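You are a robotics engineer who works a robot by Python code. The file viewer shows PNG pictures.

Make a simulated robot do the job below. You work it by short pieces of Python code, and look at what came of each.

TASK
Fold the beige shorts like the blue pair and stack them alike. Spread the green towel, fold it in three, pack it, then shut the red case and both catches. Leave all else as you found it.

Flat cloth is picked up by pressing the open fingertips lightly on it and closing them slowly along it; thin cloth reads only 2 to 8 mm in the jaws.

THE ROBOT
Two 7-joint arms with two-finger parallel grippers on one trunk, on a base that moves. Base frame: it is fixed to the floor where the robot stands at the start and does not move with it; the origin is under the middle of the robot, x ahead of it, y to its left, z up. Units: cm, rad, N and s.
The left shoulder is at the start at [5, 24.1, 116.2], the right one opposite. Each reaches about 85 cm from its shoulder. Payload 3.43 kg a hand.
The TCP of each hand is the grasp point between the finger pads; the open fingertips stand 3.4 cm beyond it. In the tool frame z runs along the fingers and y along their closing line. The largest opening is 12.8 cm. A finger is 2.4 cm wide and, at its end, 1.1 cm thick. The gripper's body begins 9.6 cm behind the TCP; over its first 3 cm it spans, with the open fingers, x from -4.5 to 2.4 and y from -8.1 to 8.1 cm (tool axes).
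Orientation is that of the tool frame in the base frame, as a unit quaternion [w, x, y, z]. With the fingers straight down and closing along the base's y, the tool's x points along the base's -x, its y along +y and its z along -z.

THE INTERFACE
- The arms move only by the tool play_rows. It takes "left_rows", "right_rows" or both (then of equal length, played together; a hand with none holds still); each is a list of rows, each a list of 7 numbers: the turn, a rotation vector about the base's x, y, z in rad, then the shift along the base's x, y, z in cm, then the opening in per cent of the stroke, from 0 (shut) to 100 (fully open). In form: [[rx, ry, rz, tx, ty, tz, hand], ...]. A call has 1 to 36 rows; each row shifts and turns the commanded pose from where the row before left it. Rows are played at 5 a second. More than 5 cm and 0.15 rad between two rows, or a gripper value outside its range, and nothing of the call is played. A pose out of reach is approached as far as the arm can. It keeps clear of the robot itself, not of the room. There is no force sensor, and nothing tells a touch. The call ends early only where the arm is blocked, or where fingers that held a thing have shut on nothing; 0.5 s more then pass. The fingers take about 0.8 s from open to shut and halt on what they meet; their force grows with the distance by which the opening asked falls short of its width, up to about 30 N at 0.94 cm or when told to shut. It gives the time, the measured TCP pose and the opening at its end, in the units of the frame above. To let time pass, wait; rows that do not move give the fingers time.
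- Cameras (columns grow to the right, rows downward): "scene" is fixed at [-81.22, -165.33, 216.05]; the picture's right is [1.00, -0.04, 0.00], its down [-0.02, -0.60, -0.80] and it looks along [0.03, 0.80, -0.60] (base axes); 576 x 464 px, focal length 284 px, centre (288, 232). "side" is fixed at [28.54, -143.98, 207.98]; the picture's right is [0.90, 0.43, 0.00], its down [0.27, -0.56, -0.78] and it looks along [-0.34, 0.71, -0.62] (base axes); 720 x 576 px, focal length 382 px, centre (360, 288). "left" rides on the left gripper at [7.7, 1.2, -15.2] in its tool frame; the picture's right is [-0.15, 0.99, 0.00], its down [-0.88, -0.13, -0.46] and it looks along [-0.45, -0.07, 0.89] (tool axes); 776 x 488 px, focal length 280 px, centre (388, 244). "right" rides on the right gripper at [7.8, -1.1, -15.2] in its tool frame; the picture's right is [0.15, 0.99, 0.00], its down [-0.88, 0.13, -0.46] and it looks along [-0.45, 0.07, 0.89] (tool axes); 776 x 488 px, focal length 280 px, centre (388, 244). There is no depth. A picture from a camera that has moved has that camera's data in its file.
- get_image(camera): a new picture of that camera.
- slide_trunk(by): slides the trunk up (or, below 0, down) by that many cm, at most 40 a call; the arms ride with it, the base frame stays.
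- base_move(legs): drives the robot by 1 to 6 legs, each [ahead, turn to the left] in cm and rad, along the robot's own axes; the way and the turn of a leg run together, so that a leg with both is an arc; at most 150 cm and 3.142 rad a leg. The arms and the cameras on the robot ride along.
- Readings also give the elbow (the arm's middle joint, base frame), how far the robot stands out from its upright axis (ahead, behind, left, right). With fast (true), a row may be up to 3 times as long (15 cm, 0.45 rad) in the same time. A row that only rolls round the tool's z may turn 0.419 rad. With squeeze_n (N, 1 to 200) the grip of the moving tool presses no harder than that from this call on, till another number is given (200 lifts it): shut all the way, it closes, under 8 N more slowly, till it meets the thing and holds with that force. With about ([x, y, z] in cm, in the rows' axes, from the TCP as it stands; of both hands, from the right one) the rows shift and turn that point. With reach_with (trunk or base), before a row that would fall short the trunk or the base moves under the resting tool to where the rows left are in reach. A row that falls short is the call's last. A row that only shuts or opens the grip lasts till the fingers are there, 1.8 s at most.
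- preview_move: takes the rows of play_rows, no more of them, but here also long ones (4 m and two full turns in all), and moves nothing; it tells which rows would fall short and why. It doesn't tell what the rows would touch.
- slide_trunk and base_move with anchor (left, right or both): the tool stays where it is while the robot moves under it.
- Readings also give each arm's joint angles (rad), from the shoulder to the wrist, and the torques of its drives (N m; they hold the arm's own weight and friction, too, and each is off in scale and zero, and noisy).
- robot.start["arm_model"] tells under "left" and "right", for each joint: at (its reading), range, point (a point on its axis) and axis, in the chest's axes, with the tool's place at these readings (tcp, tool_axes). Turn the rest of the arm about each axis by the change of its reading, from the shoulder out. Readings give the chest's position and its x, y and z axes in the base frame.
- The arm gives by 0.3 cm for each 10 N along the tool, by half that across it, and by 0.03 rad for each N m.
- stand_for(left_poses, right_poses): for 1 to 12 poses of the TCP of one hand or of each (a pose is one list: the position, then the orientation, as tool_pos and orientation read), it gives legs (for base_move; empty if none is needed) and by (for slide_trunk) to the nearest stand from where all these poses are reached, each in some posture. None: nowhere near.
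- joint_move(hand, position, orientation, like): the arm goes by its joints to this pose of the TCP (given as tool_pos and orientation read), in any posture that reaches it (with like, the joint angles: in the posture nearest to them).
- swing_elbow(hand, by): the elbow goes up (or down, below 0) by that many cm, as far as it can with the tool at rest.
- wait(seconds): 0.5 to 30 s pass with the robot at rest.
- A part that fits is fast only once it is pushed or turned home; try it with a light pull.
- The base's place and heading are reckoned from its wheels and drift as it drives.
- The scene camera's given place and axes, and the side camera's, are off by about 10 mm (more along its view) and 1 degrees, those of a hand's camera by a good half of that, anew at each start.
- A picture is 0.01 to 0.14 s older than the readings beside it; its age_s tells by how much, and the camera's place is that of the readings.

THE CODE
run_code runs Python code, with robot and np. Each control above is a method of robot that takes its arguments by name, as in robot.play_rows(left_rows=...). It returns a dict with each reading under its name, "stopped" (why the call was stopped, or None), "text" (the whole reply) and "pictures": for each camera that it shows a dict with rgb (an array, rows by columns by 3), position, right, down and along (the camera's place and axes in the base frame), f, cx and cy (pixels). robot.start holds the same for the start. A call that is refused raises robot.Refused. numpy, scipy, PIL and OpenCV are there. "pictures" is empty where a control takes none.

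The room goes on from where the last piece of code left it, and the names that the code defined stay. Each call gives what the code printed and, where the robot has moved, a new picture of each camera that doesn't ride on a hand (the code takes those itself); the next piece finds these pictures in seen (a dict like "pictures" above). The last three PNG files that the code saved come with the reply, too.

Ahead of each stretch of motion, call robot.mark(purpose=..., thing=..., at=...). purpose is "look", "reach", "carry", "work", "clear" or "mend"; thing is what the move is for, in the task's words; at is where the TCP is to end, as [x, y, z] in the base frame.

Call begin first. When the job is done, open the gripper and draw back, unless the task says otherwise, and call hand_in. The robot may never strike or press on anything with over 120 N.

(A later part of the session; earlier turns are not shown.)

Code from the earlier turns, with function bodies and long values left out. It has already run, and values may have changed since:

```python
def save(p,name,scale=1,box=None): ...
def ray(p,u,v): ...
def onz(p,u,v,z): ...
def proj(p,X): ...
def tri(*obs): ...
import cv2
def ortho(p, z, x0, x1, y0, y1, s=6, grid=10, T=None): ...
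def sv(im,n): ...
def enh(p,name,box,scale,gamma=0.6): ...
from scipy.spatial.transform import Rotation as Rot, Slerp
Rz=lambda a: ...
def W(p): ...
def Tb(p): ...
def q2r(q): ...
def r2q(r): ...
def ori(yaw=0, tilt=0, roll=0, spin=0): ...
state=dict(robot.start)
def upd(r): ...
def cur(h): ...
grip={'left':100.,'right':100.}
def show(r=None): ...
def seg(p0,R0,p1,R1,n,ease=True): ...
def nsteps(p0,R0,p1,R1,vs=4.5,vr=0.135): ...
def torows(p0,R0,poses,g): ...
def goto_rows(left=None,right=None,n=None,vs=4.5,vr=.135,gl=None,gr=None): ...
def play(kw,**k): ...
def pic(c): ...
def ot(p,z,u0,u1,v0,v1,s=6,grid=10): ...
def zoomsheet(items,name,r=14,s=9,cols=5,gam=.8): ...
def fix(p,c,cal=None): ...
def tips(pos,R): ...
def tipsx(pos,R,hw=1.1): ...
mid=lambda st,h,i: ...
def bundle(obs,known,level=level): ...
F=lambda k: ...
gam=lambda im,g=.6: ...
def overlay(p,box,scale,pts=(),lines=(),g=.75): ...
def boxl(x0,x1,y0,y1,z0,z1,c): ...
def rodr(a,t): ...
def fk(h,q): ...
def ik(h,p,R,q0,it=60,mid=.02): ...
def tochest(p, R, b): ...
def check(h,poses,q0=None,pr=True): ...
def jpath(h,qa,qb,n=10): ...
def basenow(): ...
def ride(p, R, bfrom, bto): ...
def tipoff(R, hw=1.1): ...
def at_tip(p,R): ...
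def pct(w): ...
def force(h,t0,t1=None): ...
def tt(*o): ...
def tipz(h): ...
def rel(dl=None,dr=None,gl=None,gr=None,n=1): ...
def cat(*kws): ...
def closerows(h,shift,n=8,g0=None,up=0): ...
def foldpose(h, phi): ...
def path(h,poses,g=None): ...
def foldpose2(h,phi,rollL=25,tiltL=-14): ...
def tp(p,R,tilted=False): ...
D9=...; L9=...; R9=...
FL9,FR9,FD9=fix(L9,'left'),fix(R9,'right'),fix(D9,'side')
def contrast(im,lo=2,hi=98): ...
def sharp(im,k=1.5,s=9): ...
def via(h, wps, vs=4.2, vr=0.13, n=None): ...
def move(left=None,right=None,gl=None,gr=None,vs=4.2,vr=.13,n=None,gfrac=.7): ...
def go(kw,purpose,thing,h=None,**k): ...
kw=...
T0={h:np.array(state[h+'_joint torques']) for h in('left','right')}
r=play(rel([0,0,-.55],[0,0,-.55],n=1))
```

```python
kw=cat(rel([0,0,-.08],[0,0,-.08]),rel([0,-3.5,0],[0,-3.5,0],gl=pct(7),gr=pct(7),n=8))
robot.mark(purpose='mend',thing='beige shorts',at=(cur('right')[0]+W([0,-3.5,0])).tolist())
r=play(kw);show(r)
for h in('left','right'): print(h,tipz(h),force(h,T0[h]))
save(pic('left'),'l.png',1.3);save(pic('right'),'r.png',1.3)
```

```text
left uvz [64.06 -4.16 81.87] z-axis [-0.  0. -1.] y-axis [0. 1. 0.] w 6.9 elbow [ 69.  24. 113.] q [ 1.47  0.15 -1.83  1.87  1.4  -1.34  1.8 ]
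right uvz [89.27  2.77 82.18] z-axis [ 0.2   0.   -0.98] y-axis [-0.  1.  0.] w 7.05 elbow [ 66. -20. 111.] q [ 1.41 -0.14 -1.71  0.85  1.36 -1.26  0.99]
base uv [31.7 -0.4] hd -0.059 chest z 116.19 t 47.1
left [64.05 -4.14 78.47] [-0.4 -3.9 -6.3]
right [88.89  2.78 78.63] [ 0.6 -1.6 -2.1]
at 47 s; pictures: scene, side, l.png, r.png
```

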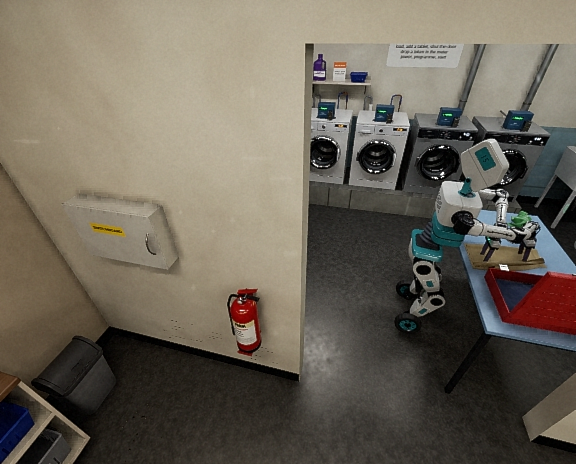

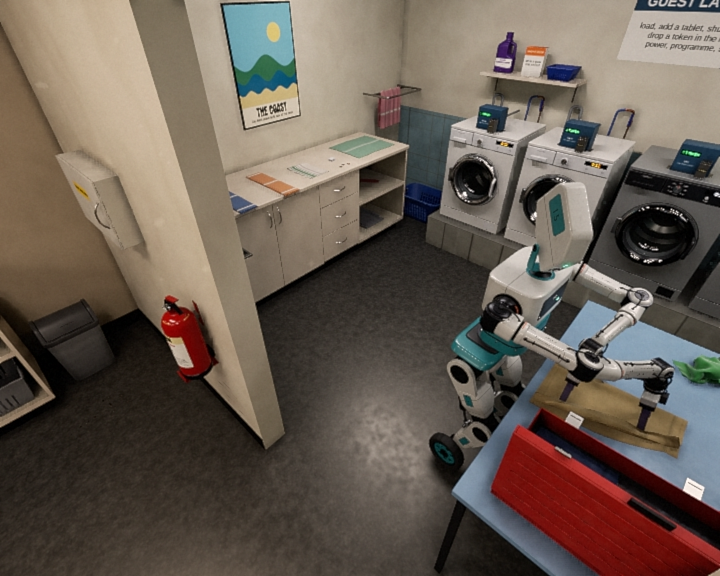

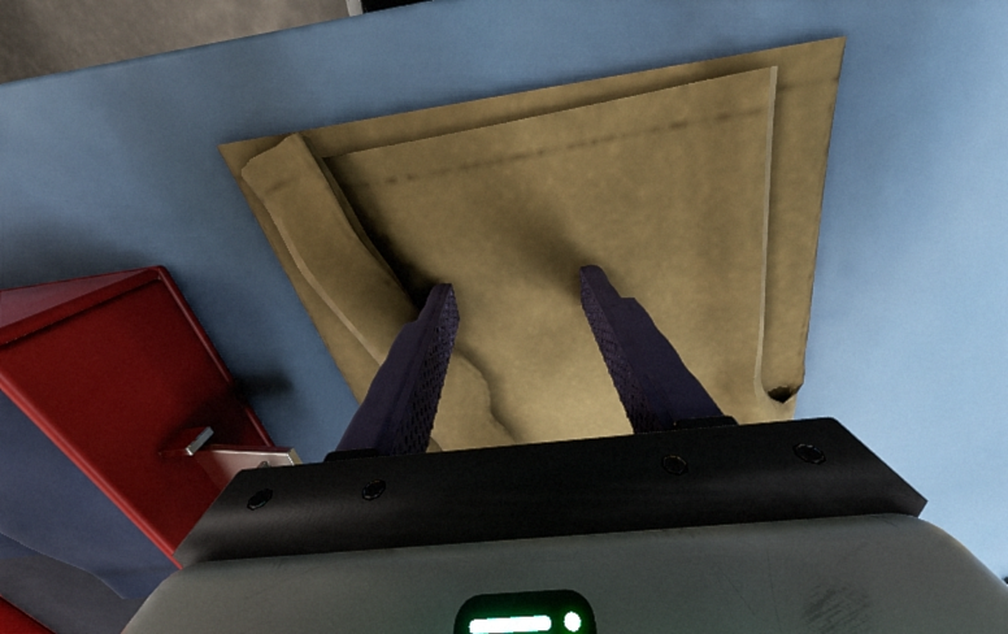

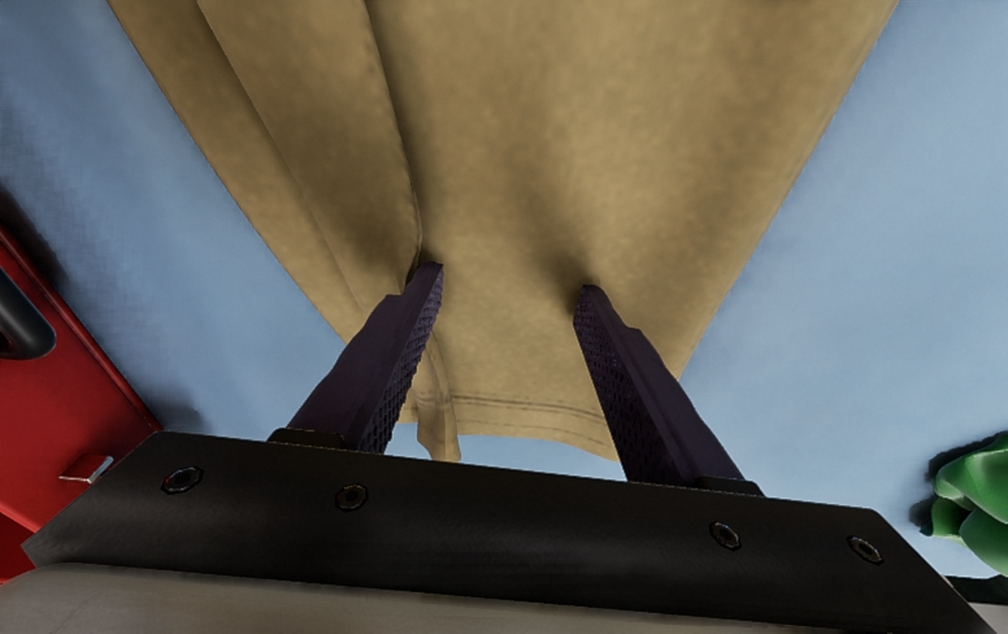

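```python
kw=rel([0,-2.9,0],[0,-2.9,0],gl=100,gr=100,n=7)
robot.mark(purpose='mend',thing='beige shorts',at=(cur('right')[0]+W([0,-2.9,0])).tolist())
r=play(kw);show(r)
for h in('left','right'): print(h,tipz(h),force(h,T0[h]))
save(pic('left'),'l.png',1.3);save(pic('right'),'r.png',1.3)
sv(sharp(overlay(fix(pic('side'),'side'),(520,340,700,470),7,g=.9)),'d.png')
```

```text
left uvz [64.11 -7.04 81.87] z-axis [ 0.  0. -1.] y-axis [0. 1. 0.] w 12.75 elbow [ 69.  22. 112.] q [ 1.46  0.06 -1.81  1.78  1.4  -1.36  1.8 ]
right uvz [89.29 -0.18 82.16] z-axis [ 0.21  0.   -0.98] y-axis [0. 1. 0.] w 12.78 elbow [ 66. -23. 111.] q [ 1.42 -0.04 -1.71  0.97  1.34 -1.26  1.01]
base uv [31.7 -0.4] hd -0.059 chest z 116.19 t 49.2
left [64.12 -7.03 78.47] [-0.1 -3.3 -5. ]
right [88.93 -0.17 78.61] [-0.1 -2.3 -2.1]
at 50 s; pictures: scene, side, l.png, r.png, d.png
```

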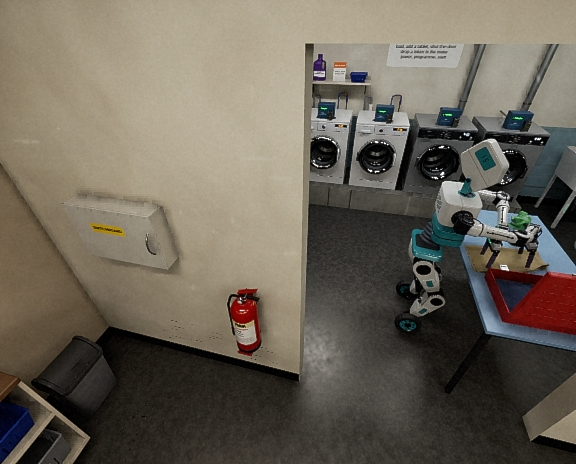

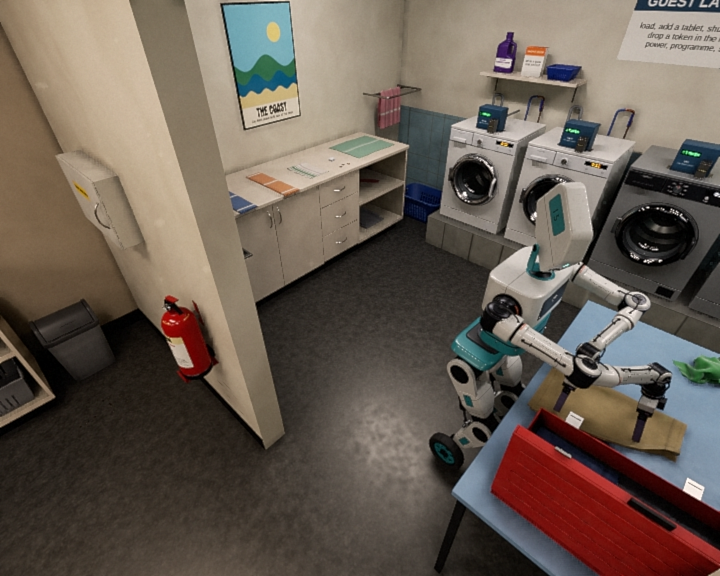

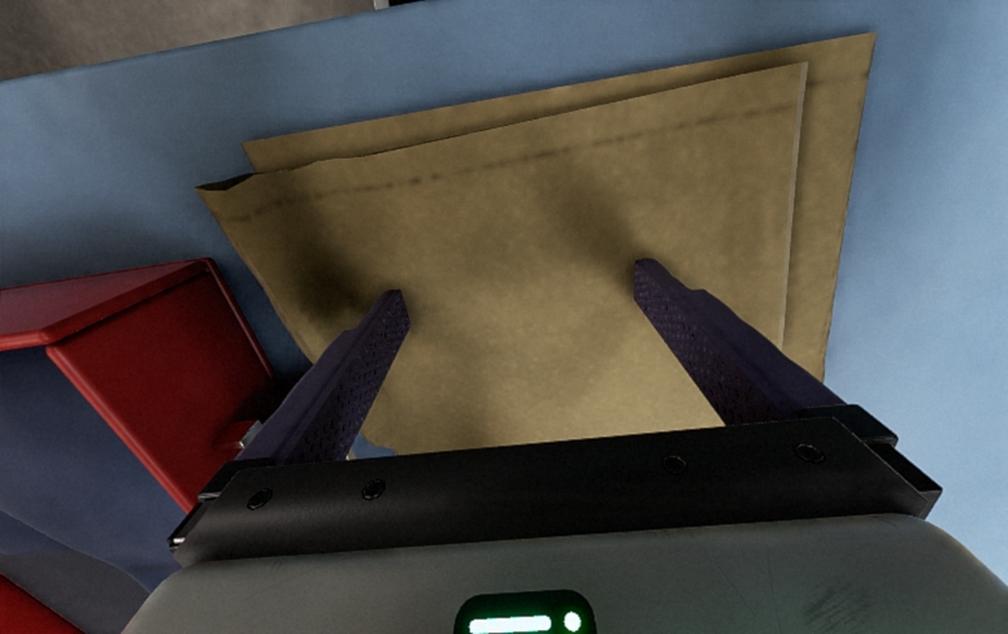

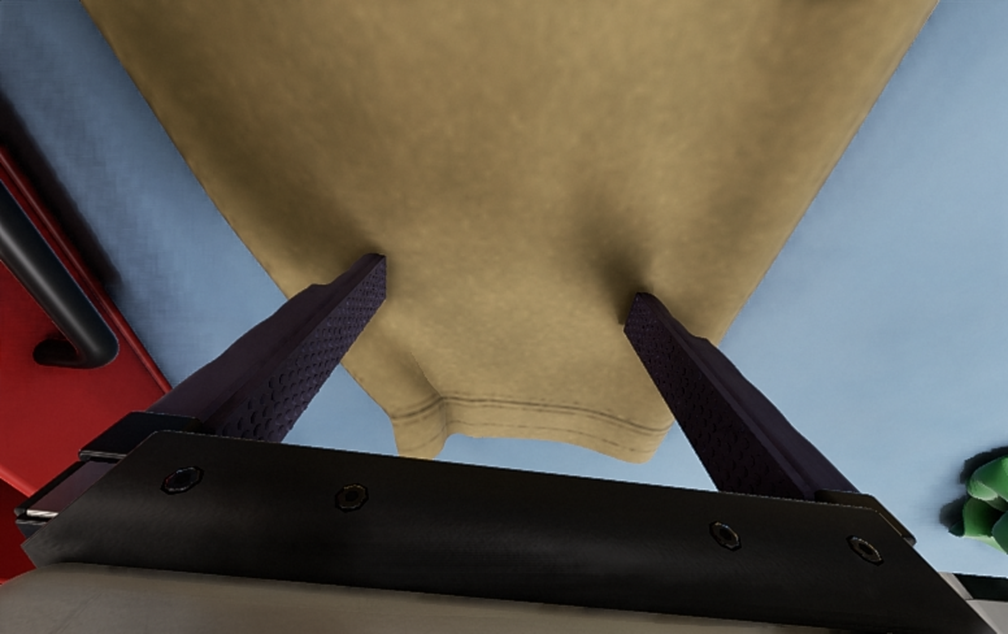

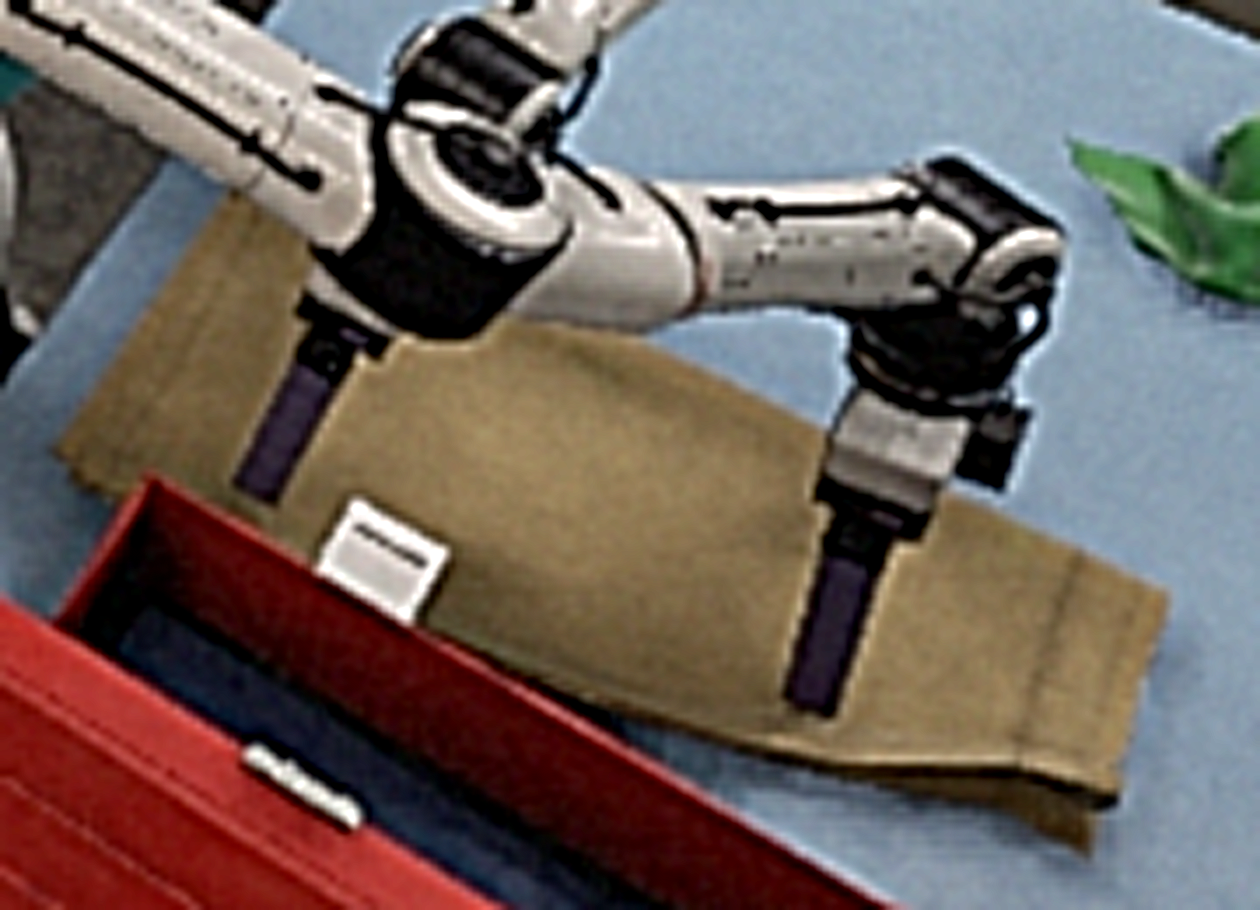

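```python
kw=cat(rel([0,0,.22],[0,0,1.5]),rel([-.6,2.6,0],[0,0,5],n=5))
robot.mark(purpose='mend',thing='beige shorts',at=(cur('left')[0]+W([-.6,2.6,.2])).tolist())
r=play(kw);show(r)
for h in('left','right'): print(h,tipz(h),force(h,T0[h]))
La=pic('left');Ra=pic('right');Da=pic('side')
save(La,'l.png',1.3);save(Ra,'r.png',1.3)
sv(np.hstack([ot(fix(La,'left'),78.5,48,108,-22,20,s=11,grid=5),ot(fix(Ra,'right'),78.8,48,108,-22,20,s=11,grid=5),ot(fix(Da,'side'),78.8,48,108,-22,20,s=11,grid=5)]),'o.png')
```

```text
left uvz [63.49 -4.61 81.95] z-axis [ 0.  0. -1.] y-axis [0. 1. 0.] w 12.8 elbow [ 69.  24. 113.] q [ 1.47  0.14 -1.83  1.88  1.39 -1.34  1.83]
right uvz [89.33 -0.3  88.5 ] z-axis [ 0.21  0.   -0.98] y-axis [0. 1. 0.] w 12.8 elbow [ 66. -24. 115.] q [ 1.53 -0.01 -1.67  1.04  1.41 -1.35  1.02]
base uv [31.7 -0.4] hd -0.059 chest z 116.23 t 51.4
left [63.49 -4.61 78.55] [-0.3 -0.6 -2.3]
right [88.96 -0.29 84.95] [ 1.6 -0.9  0.9]
at 51 s; pictures: scene, side, l.png, r.png, o.png
```

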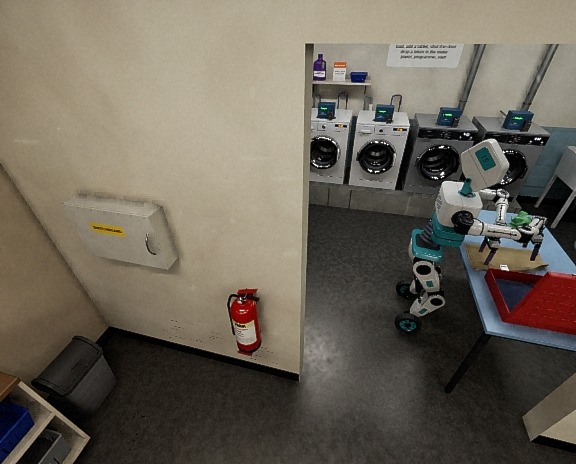

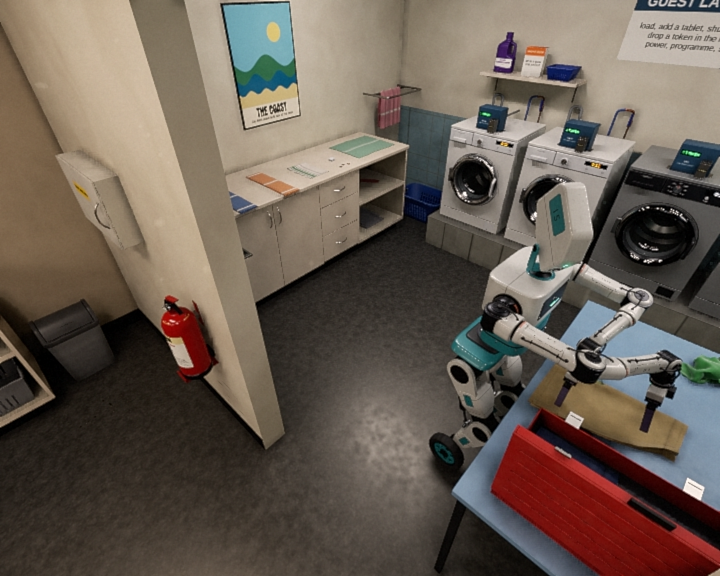

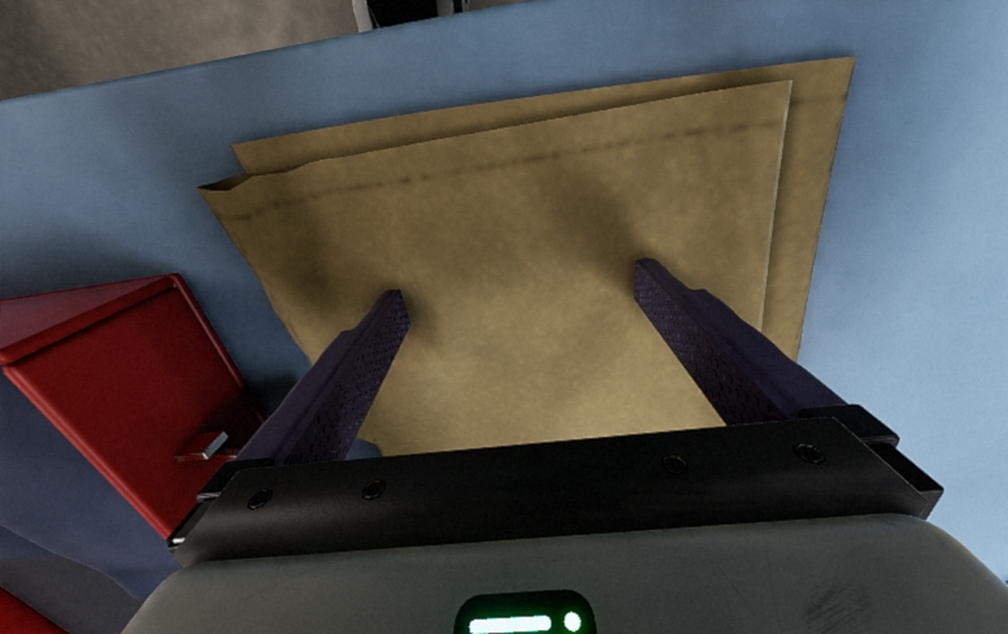

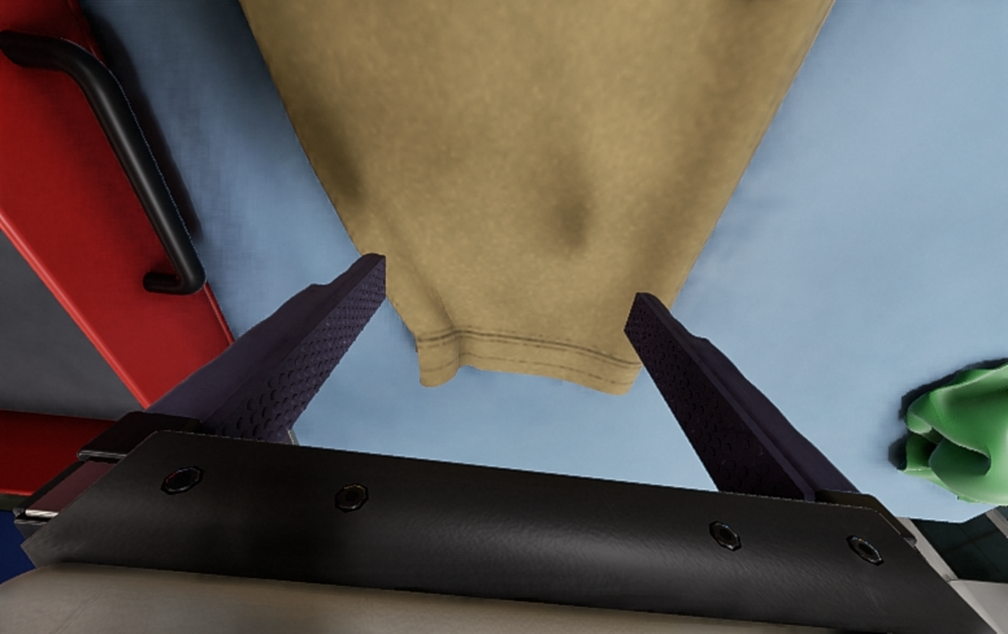

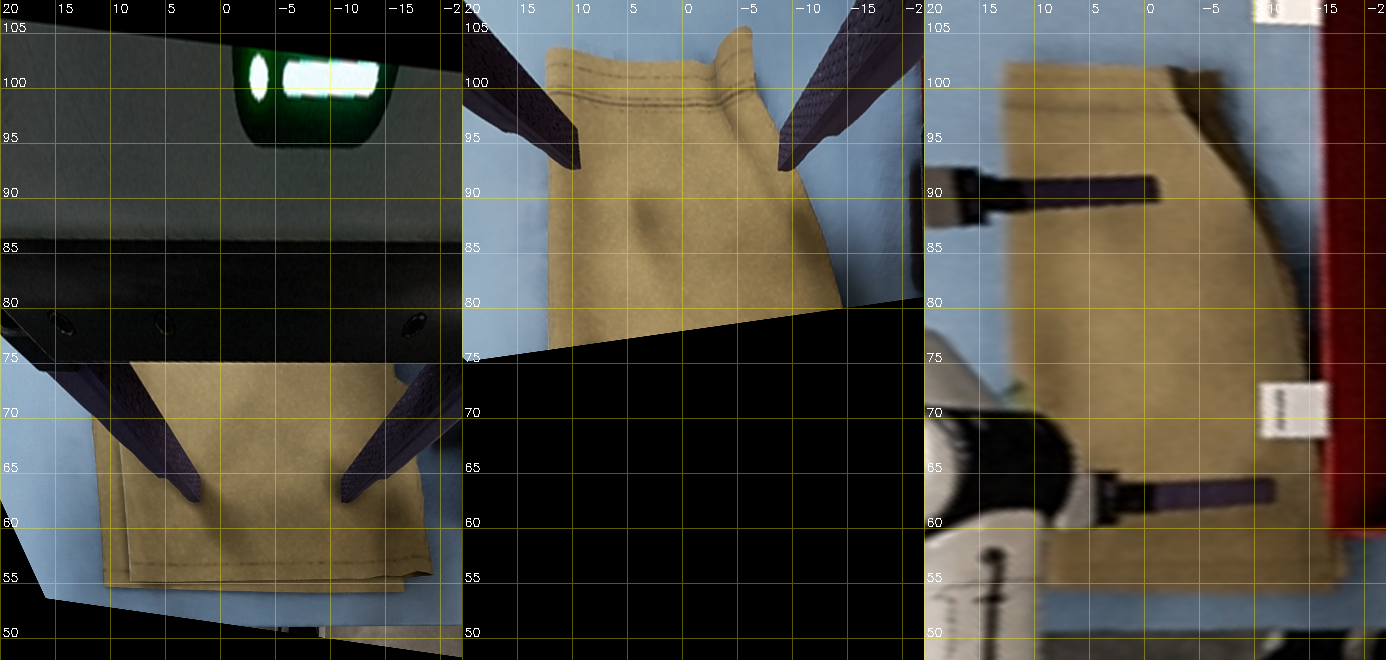

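```python
def oL(tilt=0,roll=-18): return ori(0,tilt,roll,-90)
def oR(tilt=0,roll=-12): return ori(0,tilt,roll,90)
bN=basenow();bC=bN[:2]+(-21,bN[3])
def tq(p,R): return (np.array(p,float)-Tb(3.4*R.apply([0,0,1])),R)
check('left',[(*tq(p,oL(t)),bC) for p,t in(([75,7.5,90],0),([75,7.5,78.5],0),([76,10,113],10),([84,-29.5,113],22),([90,-29.5,104],20),([65,-29.5,82],0))],state['left_joint angles'])
check('right',[(*tq(p,oR(t)),bC) for p,t in(([75,-12.3,90],0),([75,-12.3,78.5],0),([76,-9.8,113],10),([84,-49.3,113],22),([90,-49.3,104],20),([65,-49.3,82],0))],state['right_joint angles'])
hl=ride(*tq([75,7.5,93],oL()),bC,bN);hr=ride(*tq([75,-12.3,93],oR()),bC,bN);print(hl[0],hr[0])
kw=move(left=[(Tb(cur('left')[0])+[0,.5,4],cur('left')[1]),hl],right=[hr],gl=pct(6.5),gr=pct(6.5))
print(len(kw['left_rows']),robot.preview_move(**kw)['text'])
```

```text
l [75.  9. 93.] (31.73, -0.36, -21, 116.23) err 0.0 q [ 1.53  1.3  -1.55  2.24  1.64 -1.26 -0.29] elb [ 65.  44. 116.] wr(chest) [35. 31. -1.] d 30
l [75.  9. 82.] (31.73, -0.36, -21, 116.23) err 0.0 q [ 1.09  1.25 -1.47  2.15  1.35 -1.06 -0.31] elb [ 65.  43. 111.] wr(chest) [ 35.  31. -12.] d 33
l [ 75.  11. 116.] (31.73, -0.36, -21, 116.23) err 0.0 q [ 2.2   1.23 -1.46  2.08  2.03 -1.71 -0.21] elb [ 64.  44. 124.] wr(chest) [30. 32. 22.] d 34
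l [ 83. -29. 116.] (31.73, -0.36, -21, 116.23) err 0.0 q [ 2.01 -0.05 -1.55  1.03  1.6  -1.46 -0.04] elb [ 70.   7. 130.] wr(chest) [47. -5. 21.] d 55
l [ 89. -29. 107.] (31.73, -0.36, -21, 116.23) err 0.0 q [ 1.78 -0.04 -1.52  0.92  1.44 -1.36 -0.17] elb [ 72.   7. 123.] wr(chest) [53. -2. 12.] d 56
l [ 65. -28.  85.] (31.73, -0.36, -21, 116.23) err 0.0 q [ 1.34  0.01 -1.59  1.53  1.23 -1.24  0.34] elb [ 73.   8. 109.] wr(chest) [39. -7. -9.] d 47
r [ 75. -12.  93.] (31.73, -0.36, -21, 116.23) err 0.0 q [ 1.75 -0.1  -1.78  1.33  1.69 -1.58 -0.54] elb [ 58. -31. 121.] wr(chest) [43. 10.  0.] d 51
r [ 75. -12.  82.] (31.73, -0.36, -21, 116.23) err 0.0 q [ 1.43 -0.11 -1.77  1.25  1.38 -1.53 -0.54] elb [ 58. -31. 112.] wr(chest) [ 43.  10. -11.] d 52
r [ 75.  -9. 116.] (31.73, -0.36, -21, 116.23) err 0.0 q [ 2.26 -0.15 -1.7   1.16  2.02 -1.7  -0.7 ] elb [ 52. -27. 135.] wr(chest) [38. 11. 23.] d 53
r [ 83. -49. 116.] (31.73, -0.36, -21, 116.23) err 0.0 q [ 2.01  0.56 -1.65  1.08  1.57 -1.53 -1.47] elb [ 46. -47. 128.] wr(chest) [ 55. -26.  21.] d 54
r [ 89. -49. 107.] (31.73, -0.36, -21, 116.23) err 0.0 q [ 1.78  0.37 -1.54  0.79  1.42 -1.44 -1.55] elb [ 51. -44. 122.] wr(chest) [ 61. -23.  13.] d 58
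r [ 65. -49.  85.] (31.73, -0.36, -21, 116.23) err 0.0 q [ 1.46  0.95 -1.67  1.73  1.28 -1.49 -1.12] elb [ 37. -54. 114.] wr(chest) [ 47. -29.  -8.] d 43
[70.2727114  21.23055627 96.23359216] [76.3702793   2.03184139 96.32570184]
19 every row is in reach
at 51 s; pictures: scene, side
```

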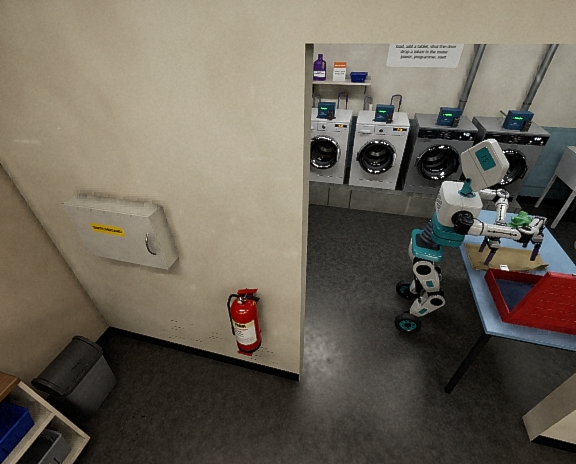

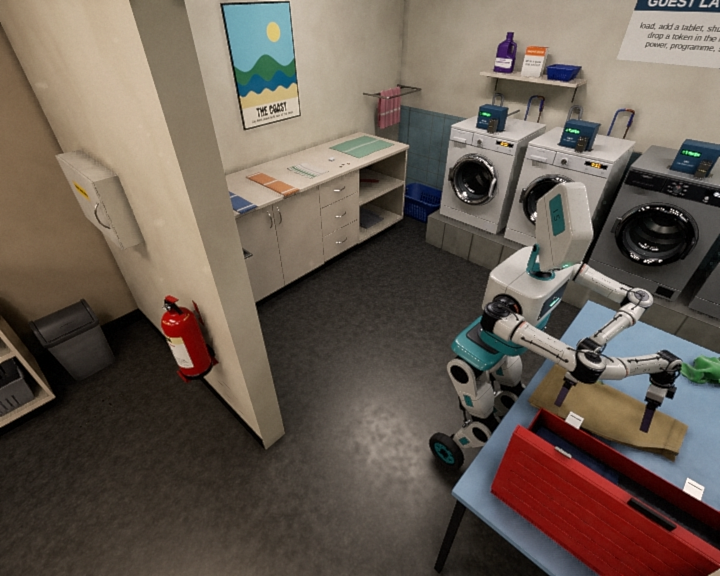

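```python
r=go(kw,'reach','beige shorts')
if r:
    robot.mark(purpose='reach',thing='beige shorts',at=W(tq([75,-12.3,93],oR())[0]).tolist())
    r=upd(robot.base_move(legs=[[0,float(np.radians(-17.6))]]));show(r)
    Lb=pic('left');Rb=pic('right');Db=pic('side')
    save(Lb,'l.png',1.3);save(Rb,'r.png',1.3)
    sv(np.hstack([ot(fix(Lb,'left'),78.5,48,108,-32,20,s=11,grid=5),ot(fix(Rb,'right'),78.5,48,108,-32,20,s=11,grid=5)]),'o.png')
```

```text
left uvz [70.27 21.26 96.18] z-axis [ 0.1  -0.29 -0.95] y-axis [0.95 0.3  0.  ] w 6.6 elbow [ 50.  52. 117.] q [ 1.67  1.3  -1.59  2.23  1.72 -1.31 -0.28]
right uvz [76.35  2.05 96.36] z-axis [ 0.07 -0.2  -0.98] y-axis [-0.95 -0.3  -0.01] w 6.6 elbow [ 66. -22. 120.] q [ 1.71 -0.08 -1.64  1.33  1.61 -1.71 -0.54]
base uv [31.7 -0.4] hd -0.059 chest z 116.25 t 55.9
left uvz [74.96  8.56 96.17] z-axis [ 0.   -0.31 -0.95] y-axis [1. 0. 0.] w 6.6 elbow [ 65.  44. 117.] q [ 1.66  1.3  -1.59  2.24  1.72 -1.31 -0.28]
right uvz [ 75.06 -11.61  96.34] z-axis [ 0.01 -0.21 -0.98] y-axis [-1.   -0.   -0.01] w 6.6 elbow [ 58. -31. 120.] q [ 1.71 -0.08 -1.64  1.33  1.61 -1.71 -0.54]
base uv [31.4 -0.2] hd -0.36 chest z 116.25 t 57.5
at 58 s; pictures: scene, side, l.png, r.png, o.png
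```

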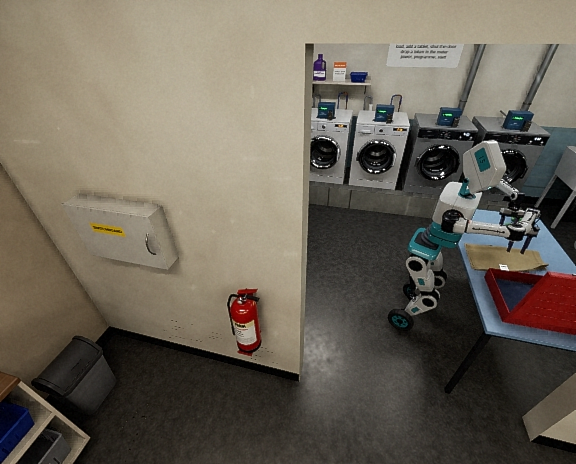

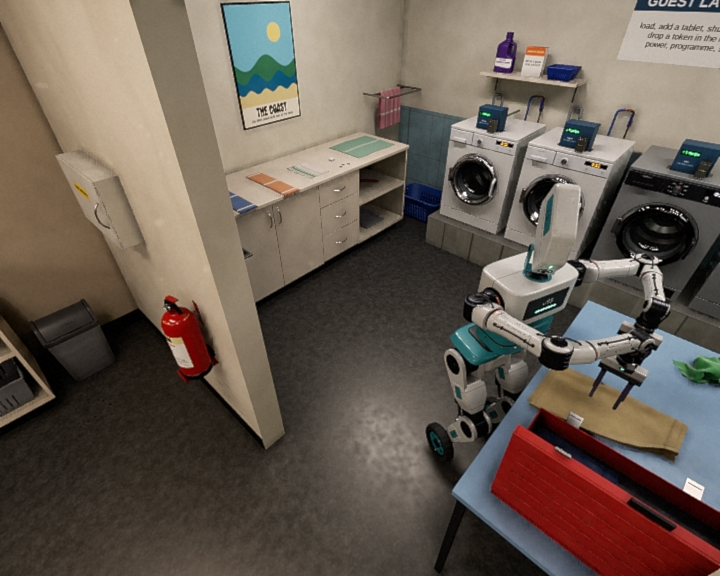

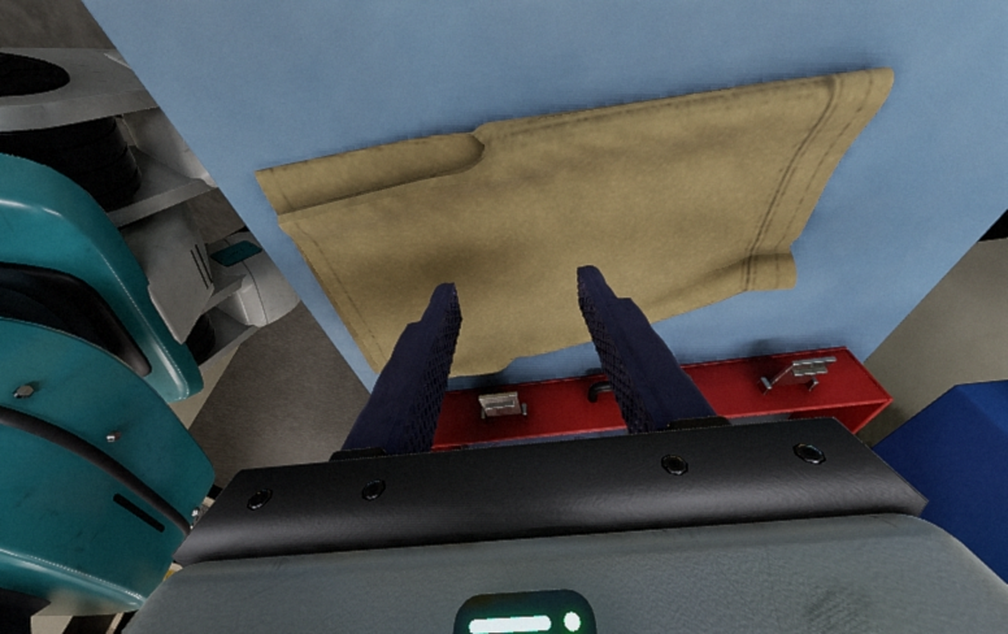

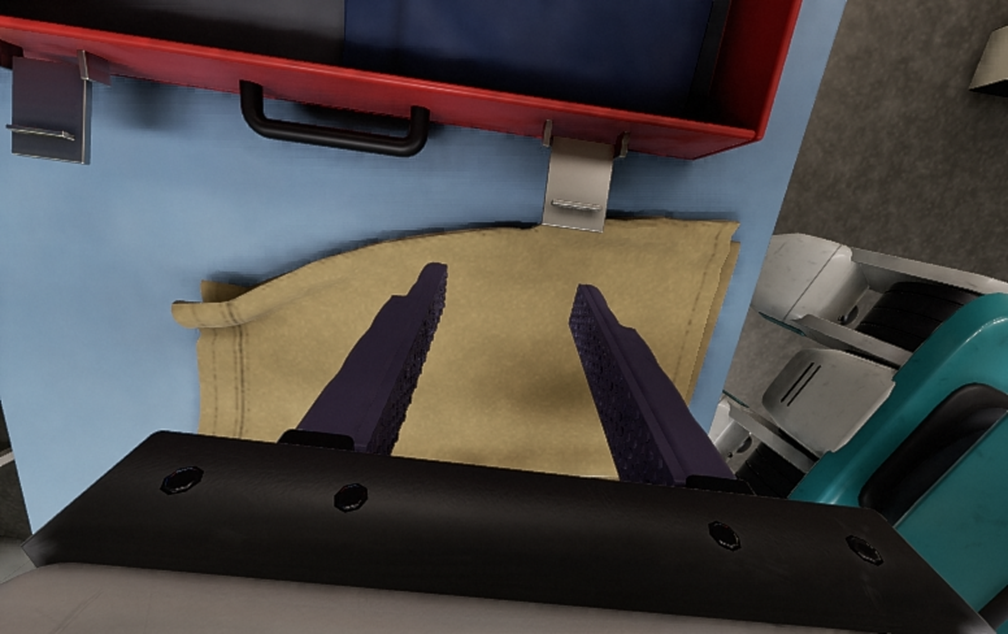

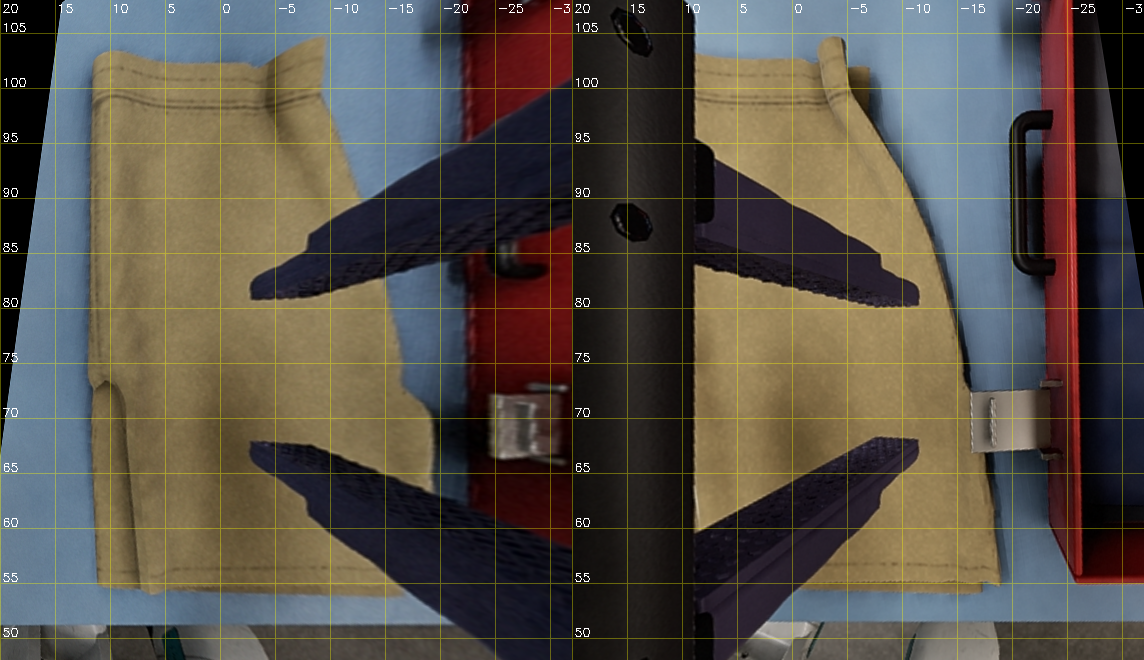

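```python
FRb=fix(Rb,'right');FLb=fix(Lb,'left')
print('case corner',Tb(onz(FRb,762/1.3,140/1.3,86.1)).round(1),'bottom',Tb(onz(FRb,693/1.3,159/1.3,77.6)).round(1),'blue waist',Tb(onz(FRb,344/1.3,30/1.3,79.2)).round(1),'blue fold',Tb(onz(FRb,704/1.3,50/1.3,79.2)).round(1))
print('catch tip',tt((FRb,603/1.3,232/1.3),(FLb,480/1.3,397/1.3)))
kw=move(left=[at_tip([75,7.3,80.3],oL())],right=[at_tip([75,-11.3,80.3],oR())],vs=3.5)
r=go(kw,'reach','beige shorts')
if r:
    T0={h:np.array(state[h+'_joint torques']) for h in('left','right')}
    r=play(rel([0,0,-2.2],[0,0,-2.2],n=3))
    for h in('left','right'): print(h,tipz(h),force(h,T0[h]))
```

```text
case corner [ 59.9 -23.4  86.1] bottom [ 60.  -23.6  77.6] blue waist [ 89.7 -28.1  79.2] blue fold [ 62.  -31.1  79.2]
catch tip (array([ 68.35, -16.24,  84.12]), [0.07, 0.07])
left uvz [75.02  7.29 83.82] z-axis [ 0.   -0.31 -0.95] y-axis [1. 0. 0.] w 6.6 elbow [ 67.  42. 114.] q [ 1.38  1.21 -1.73  2.16  1.4  -1.02 -0.25]
right uvz [ 74.98 -11.67  83.87] z-axis [ 0.   -0.21 -0.98] y-axis [-1. -0. -0.] w 6.6 elbow [ 58. -31. 114.] q [ 1.49 -0.1  -1.79  1.28  1.44 -1.52 -0.53]
base uv [31.4 -0.2] hd -0.362 chest z 116.72 t 59.0
left [75.01  7.25 78.43] [-0.7 -0.2 -5.8]
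right [ 75.04 -11.3   78.53] [  1.1   2.2 -10.2]
at 61 s; pictures: scene, side
```

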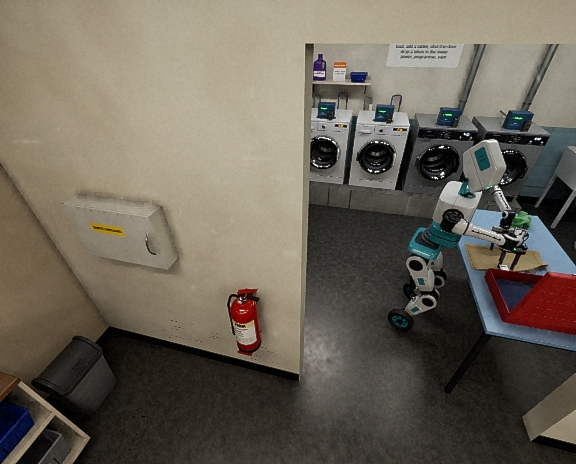

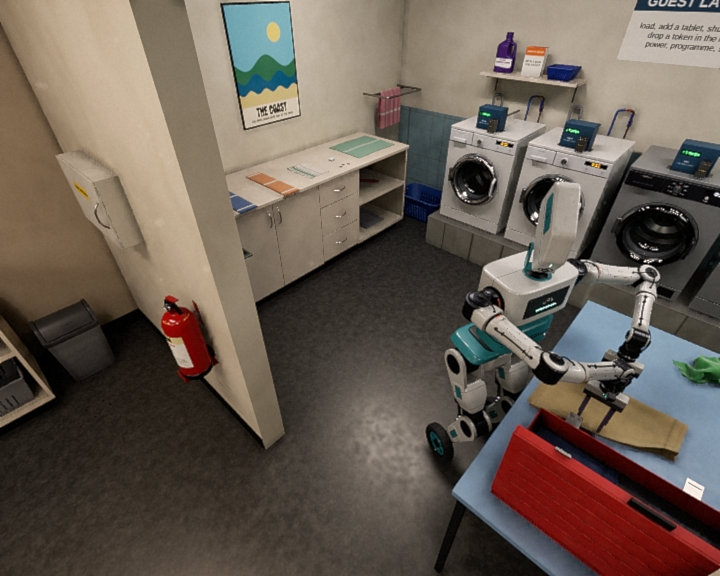

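```python
kw=cat(rel([0,0,-.15],[0,0,0]),closerows('left',[0,0,0],n=10),closerows('right',[0,0,0],n=10))
robot.mark(purpose='reach',thing='beige shorts',at=cur('right')[0].tolist())
r=play(kw);show(r)
for h in('left','right'): print(h,tipz(h),force(h,T0[h]))
Lc=pic('left');Rc=pic('right')
save(Lc,'l.png',1.4);save(Rc,'r.png',1.4)
```

```text
left uvz [74.98  7.23 81.98] z-axis [ 0.01 -0.31 -0.95] y-axis [ 1.   -0.    0.01] w 1.3 elbow [ 67.  42. 113.] q [ 1.33  1.19 -1.74  2.14  1.35 -0.98 -0.25]
right uvz [ 74.97 -11.59  82.1 ] z-axis [-0.   -0.21 -0.98] y-axis [-1. -0.  0.] w 0.78 elbow [ 58. -30. 113.] q [ 1.45 -0.11 -1.81  1.25  1.42 -1.5  -0.54]
base uv [31.4 -0.2] hd -0.362 chest z 116.72 t 63.4
left [75.    7.23 78.41] [ 0.  -0.9 -8. ]
right [ 74.97 -11.21  78.55] [  2.1   0.9 -11.7]
at 63 s; pictures: scene, side, l.png, r.png
```

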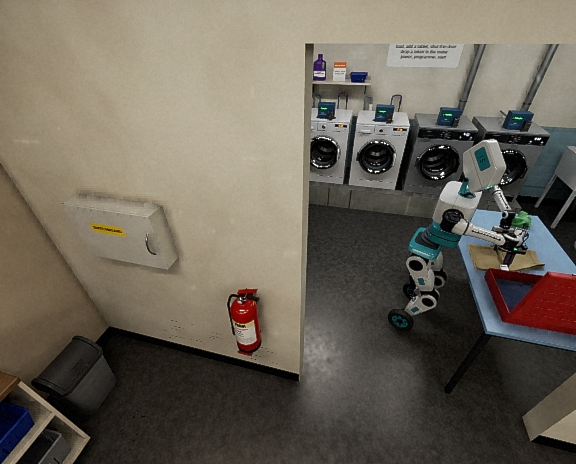

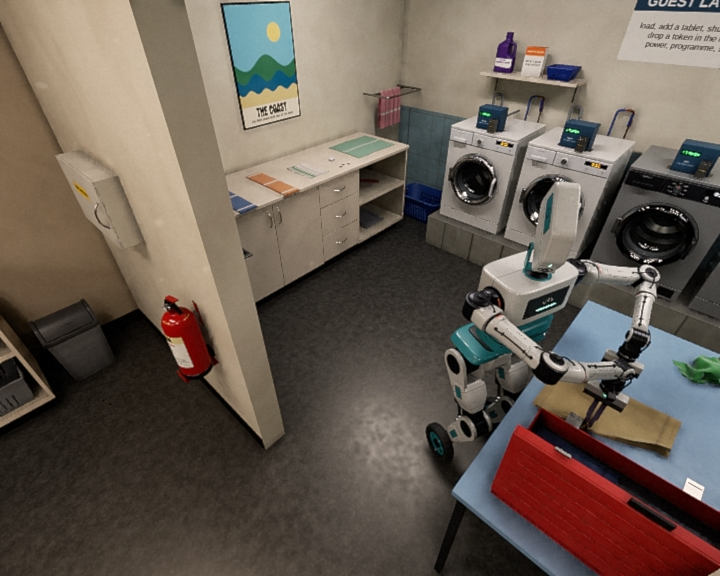

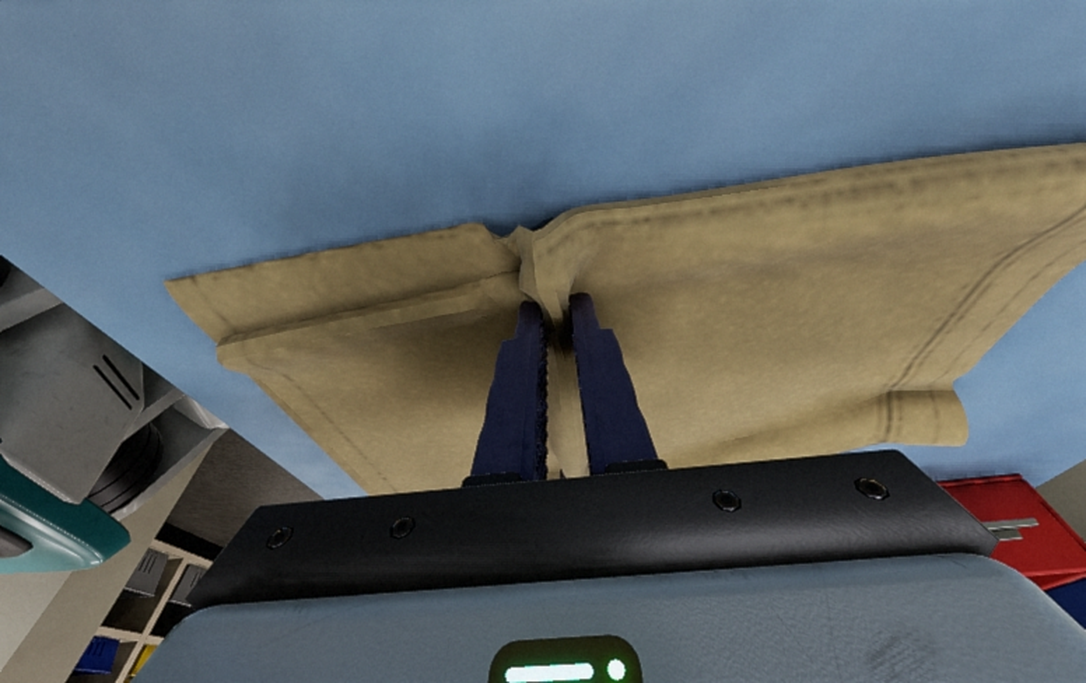

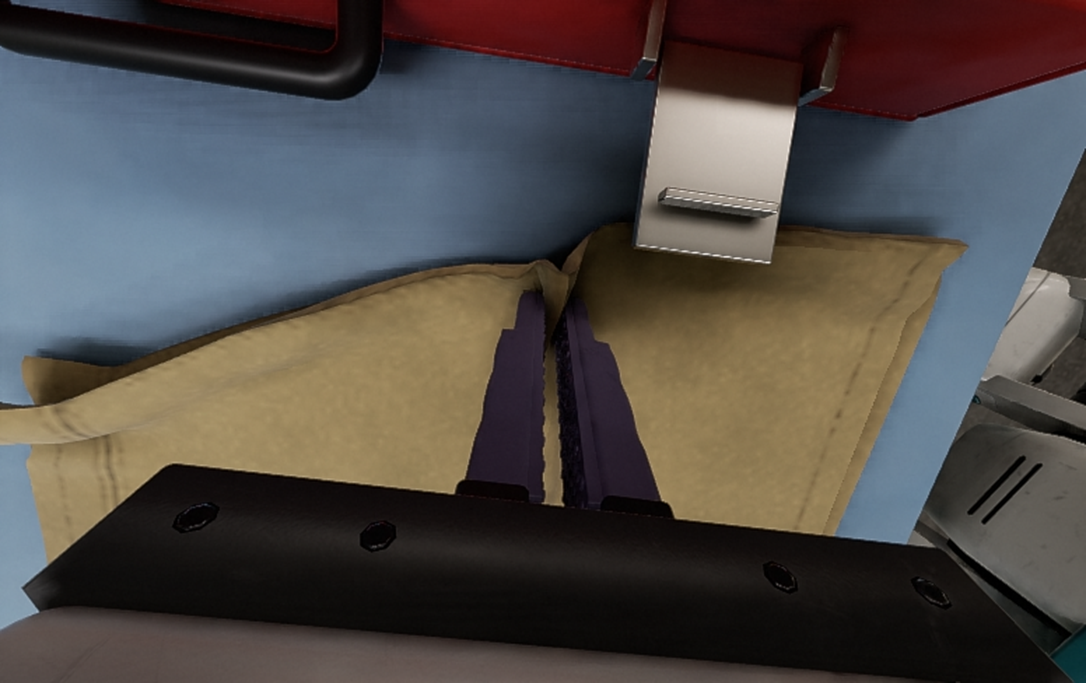

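```python
def tipc(h):
    p,R=cur(h);return (Tb(p)+Tb(3.4*R.apply([0,0,1]))).round(2)
cL,cR=tipc('left'),tipc('right');print(cL,cR)
kw=move(left=[tq(cL+[0,2.5,3],oL()),tq(cL+[.5,4.5,11],oL())],right=[tq(cR+[0,2.5,3],oR()),tq(cR+[.5,4.5,11],oR())],vs=2.5)
r=go(kw,'carry','beige shorts')
save(pic('left'),'l.png',1.4);save(pic('right'),'r.png',1.4)
sv(sharp(overlay(fix(pic('side'),'side'),(520,330,700,470),7,g=.9)),'d.png')
```

```text
[75.    6.18 78.75] [ 74.97 -12.29  78.77]
left uvz [75.53 11.83 92.61] z-axis [-0.01 -0.31 -0.95] y-axis [ 1.    0.   -0.01] w 1.18 elbow [ 62.  46. 116.] q [ 1.51  1.4  -1.56  2.22  1.66 -1.25 -0.4 ]
right uvz [75.48 -7.17 92.66] z-axis [-0.   -0.21 -0.98] y-axis [-1.  0.  0.] w 0.75 elbow [ 59. -27. 118.] q [ 1.62 -0.22 -1.66  1.2   1.55 -1.68 -0.53]
base uv [31.4 -0.2] hd -0.362 chest z 116.48 t 65.2
at 65 s; pictures: scene, side, l.png, r.png, d.png
```

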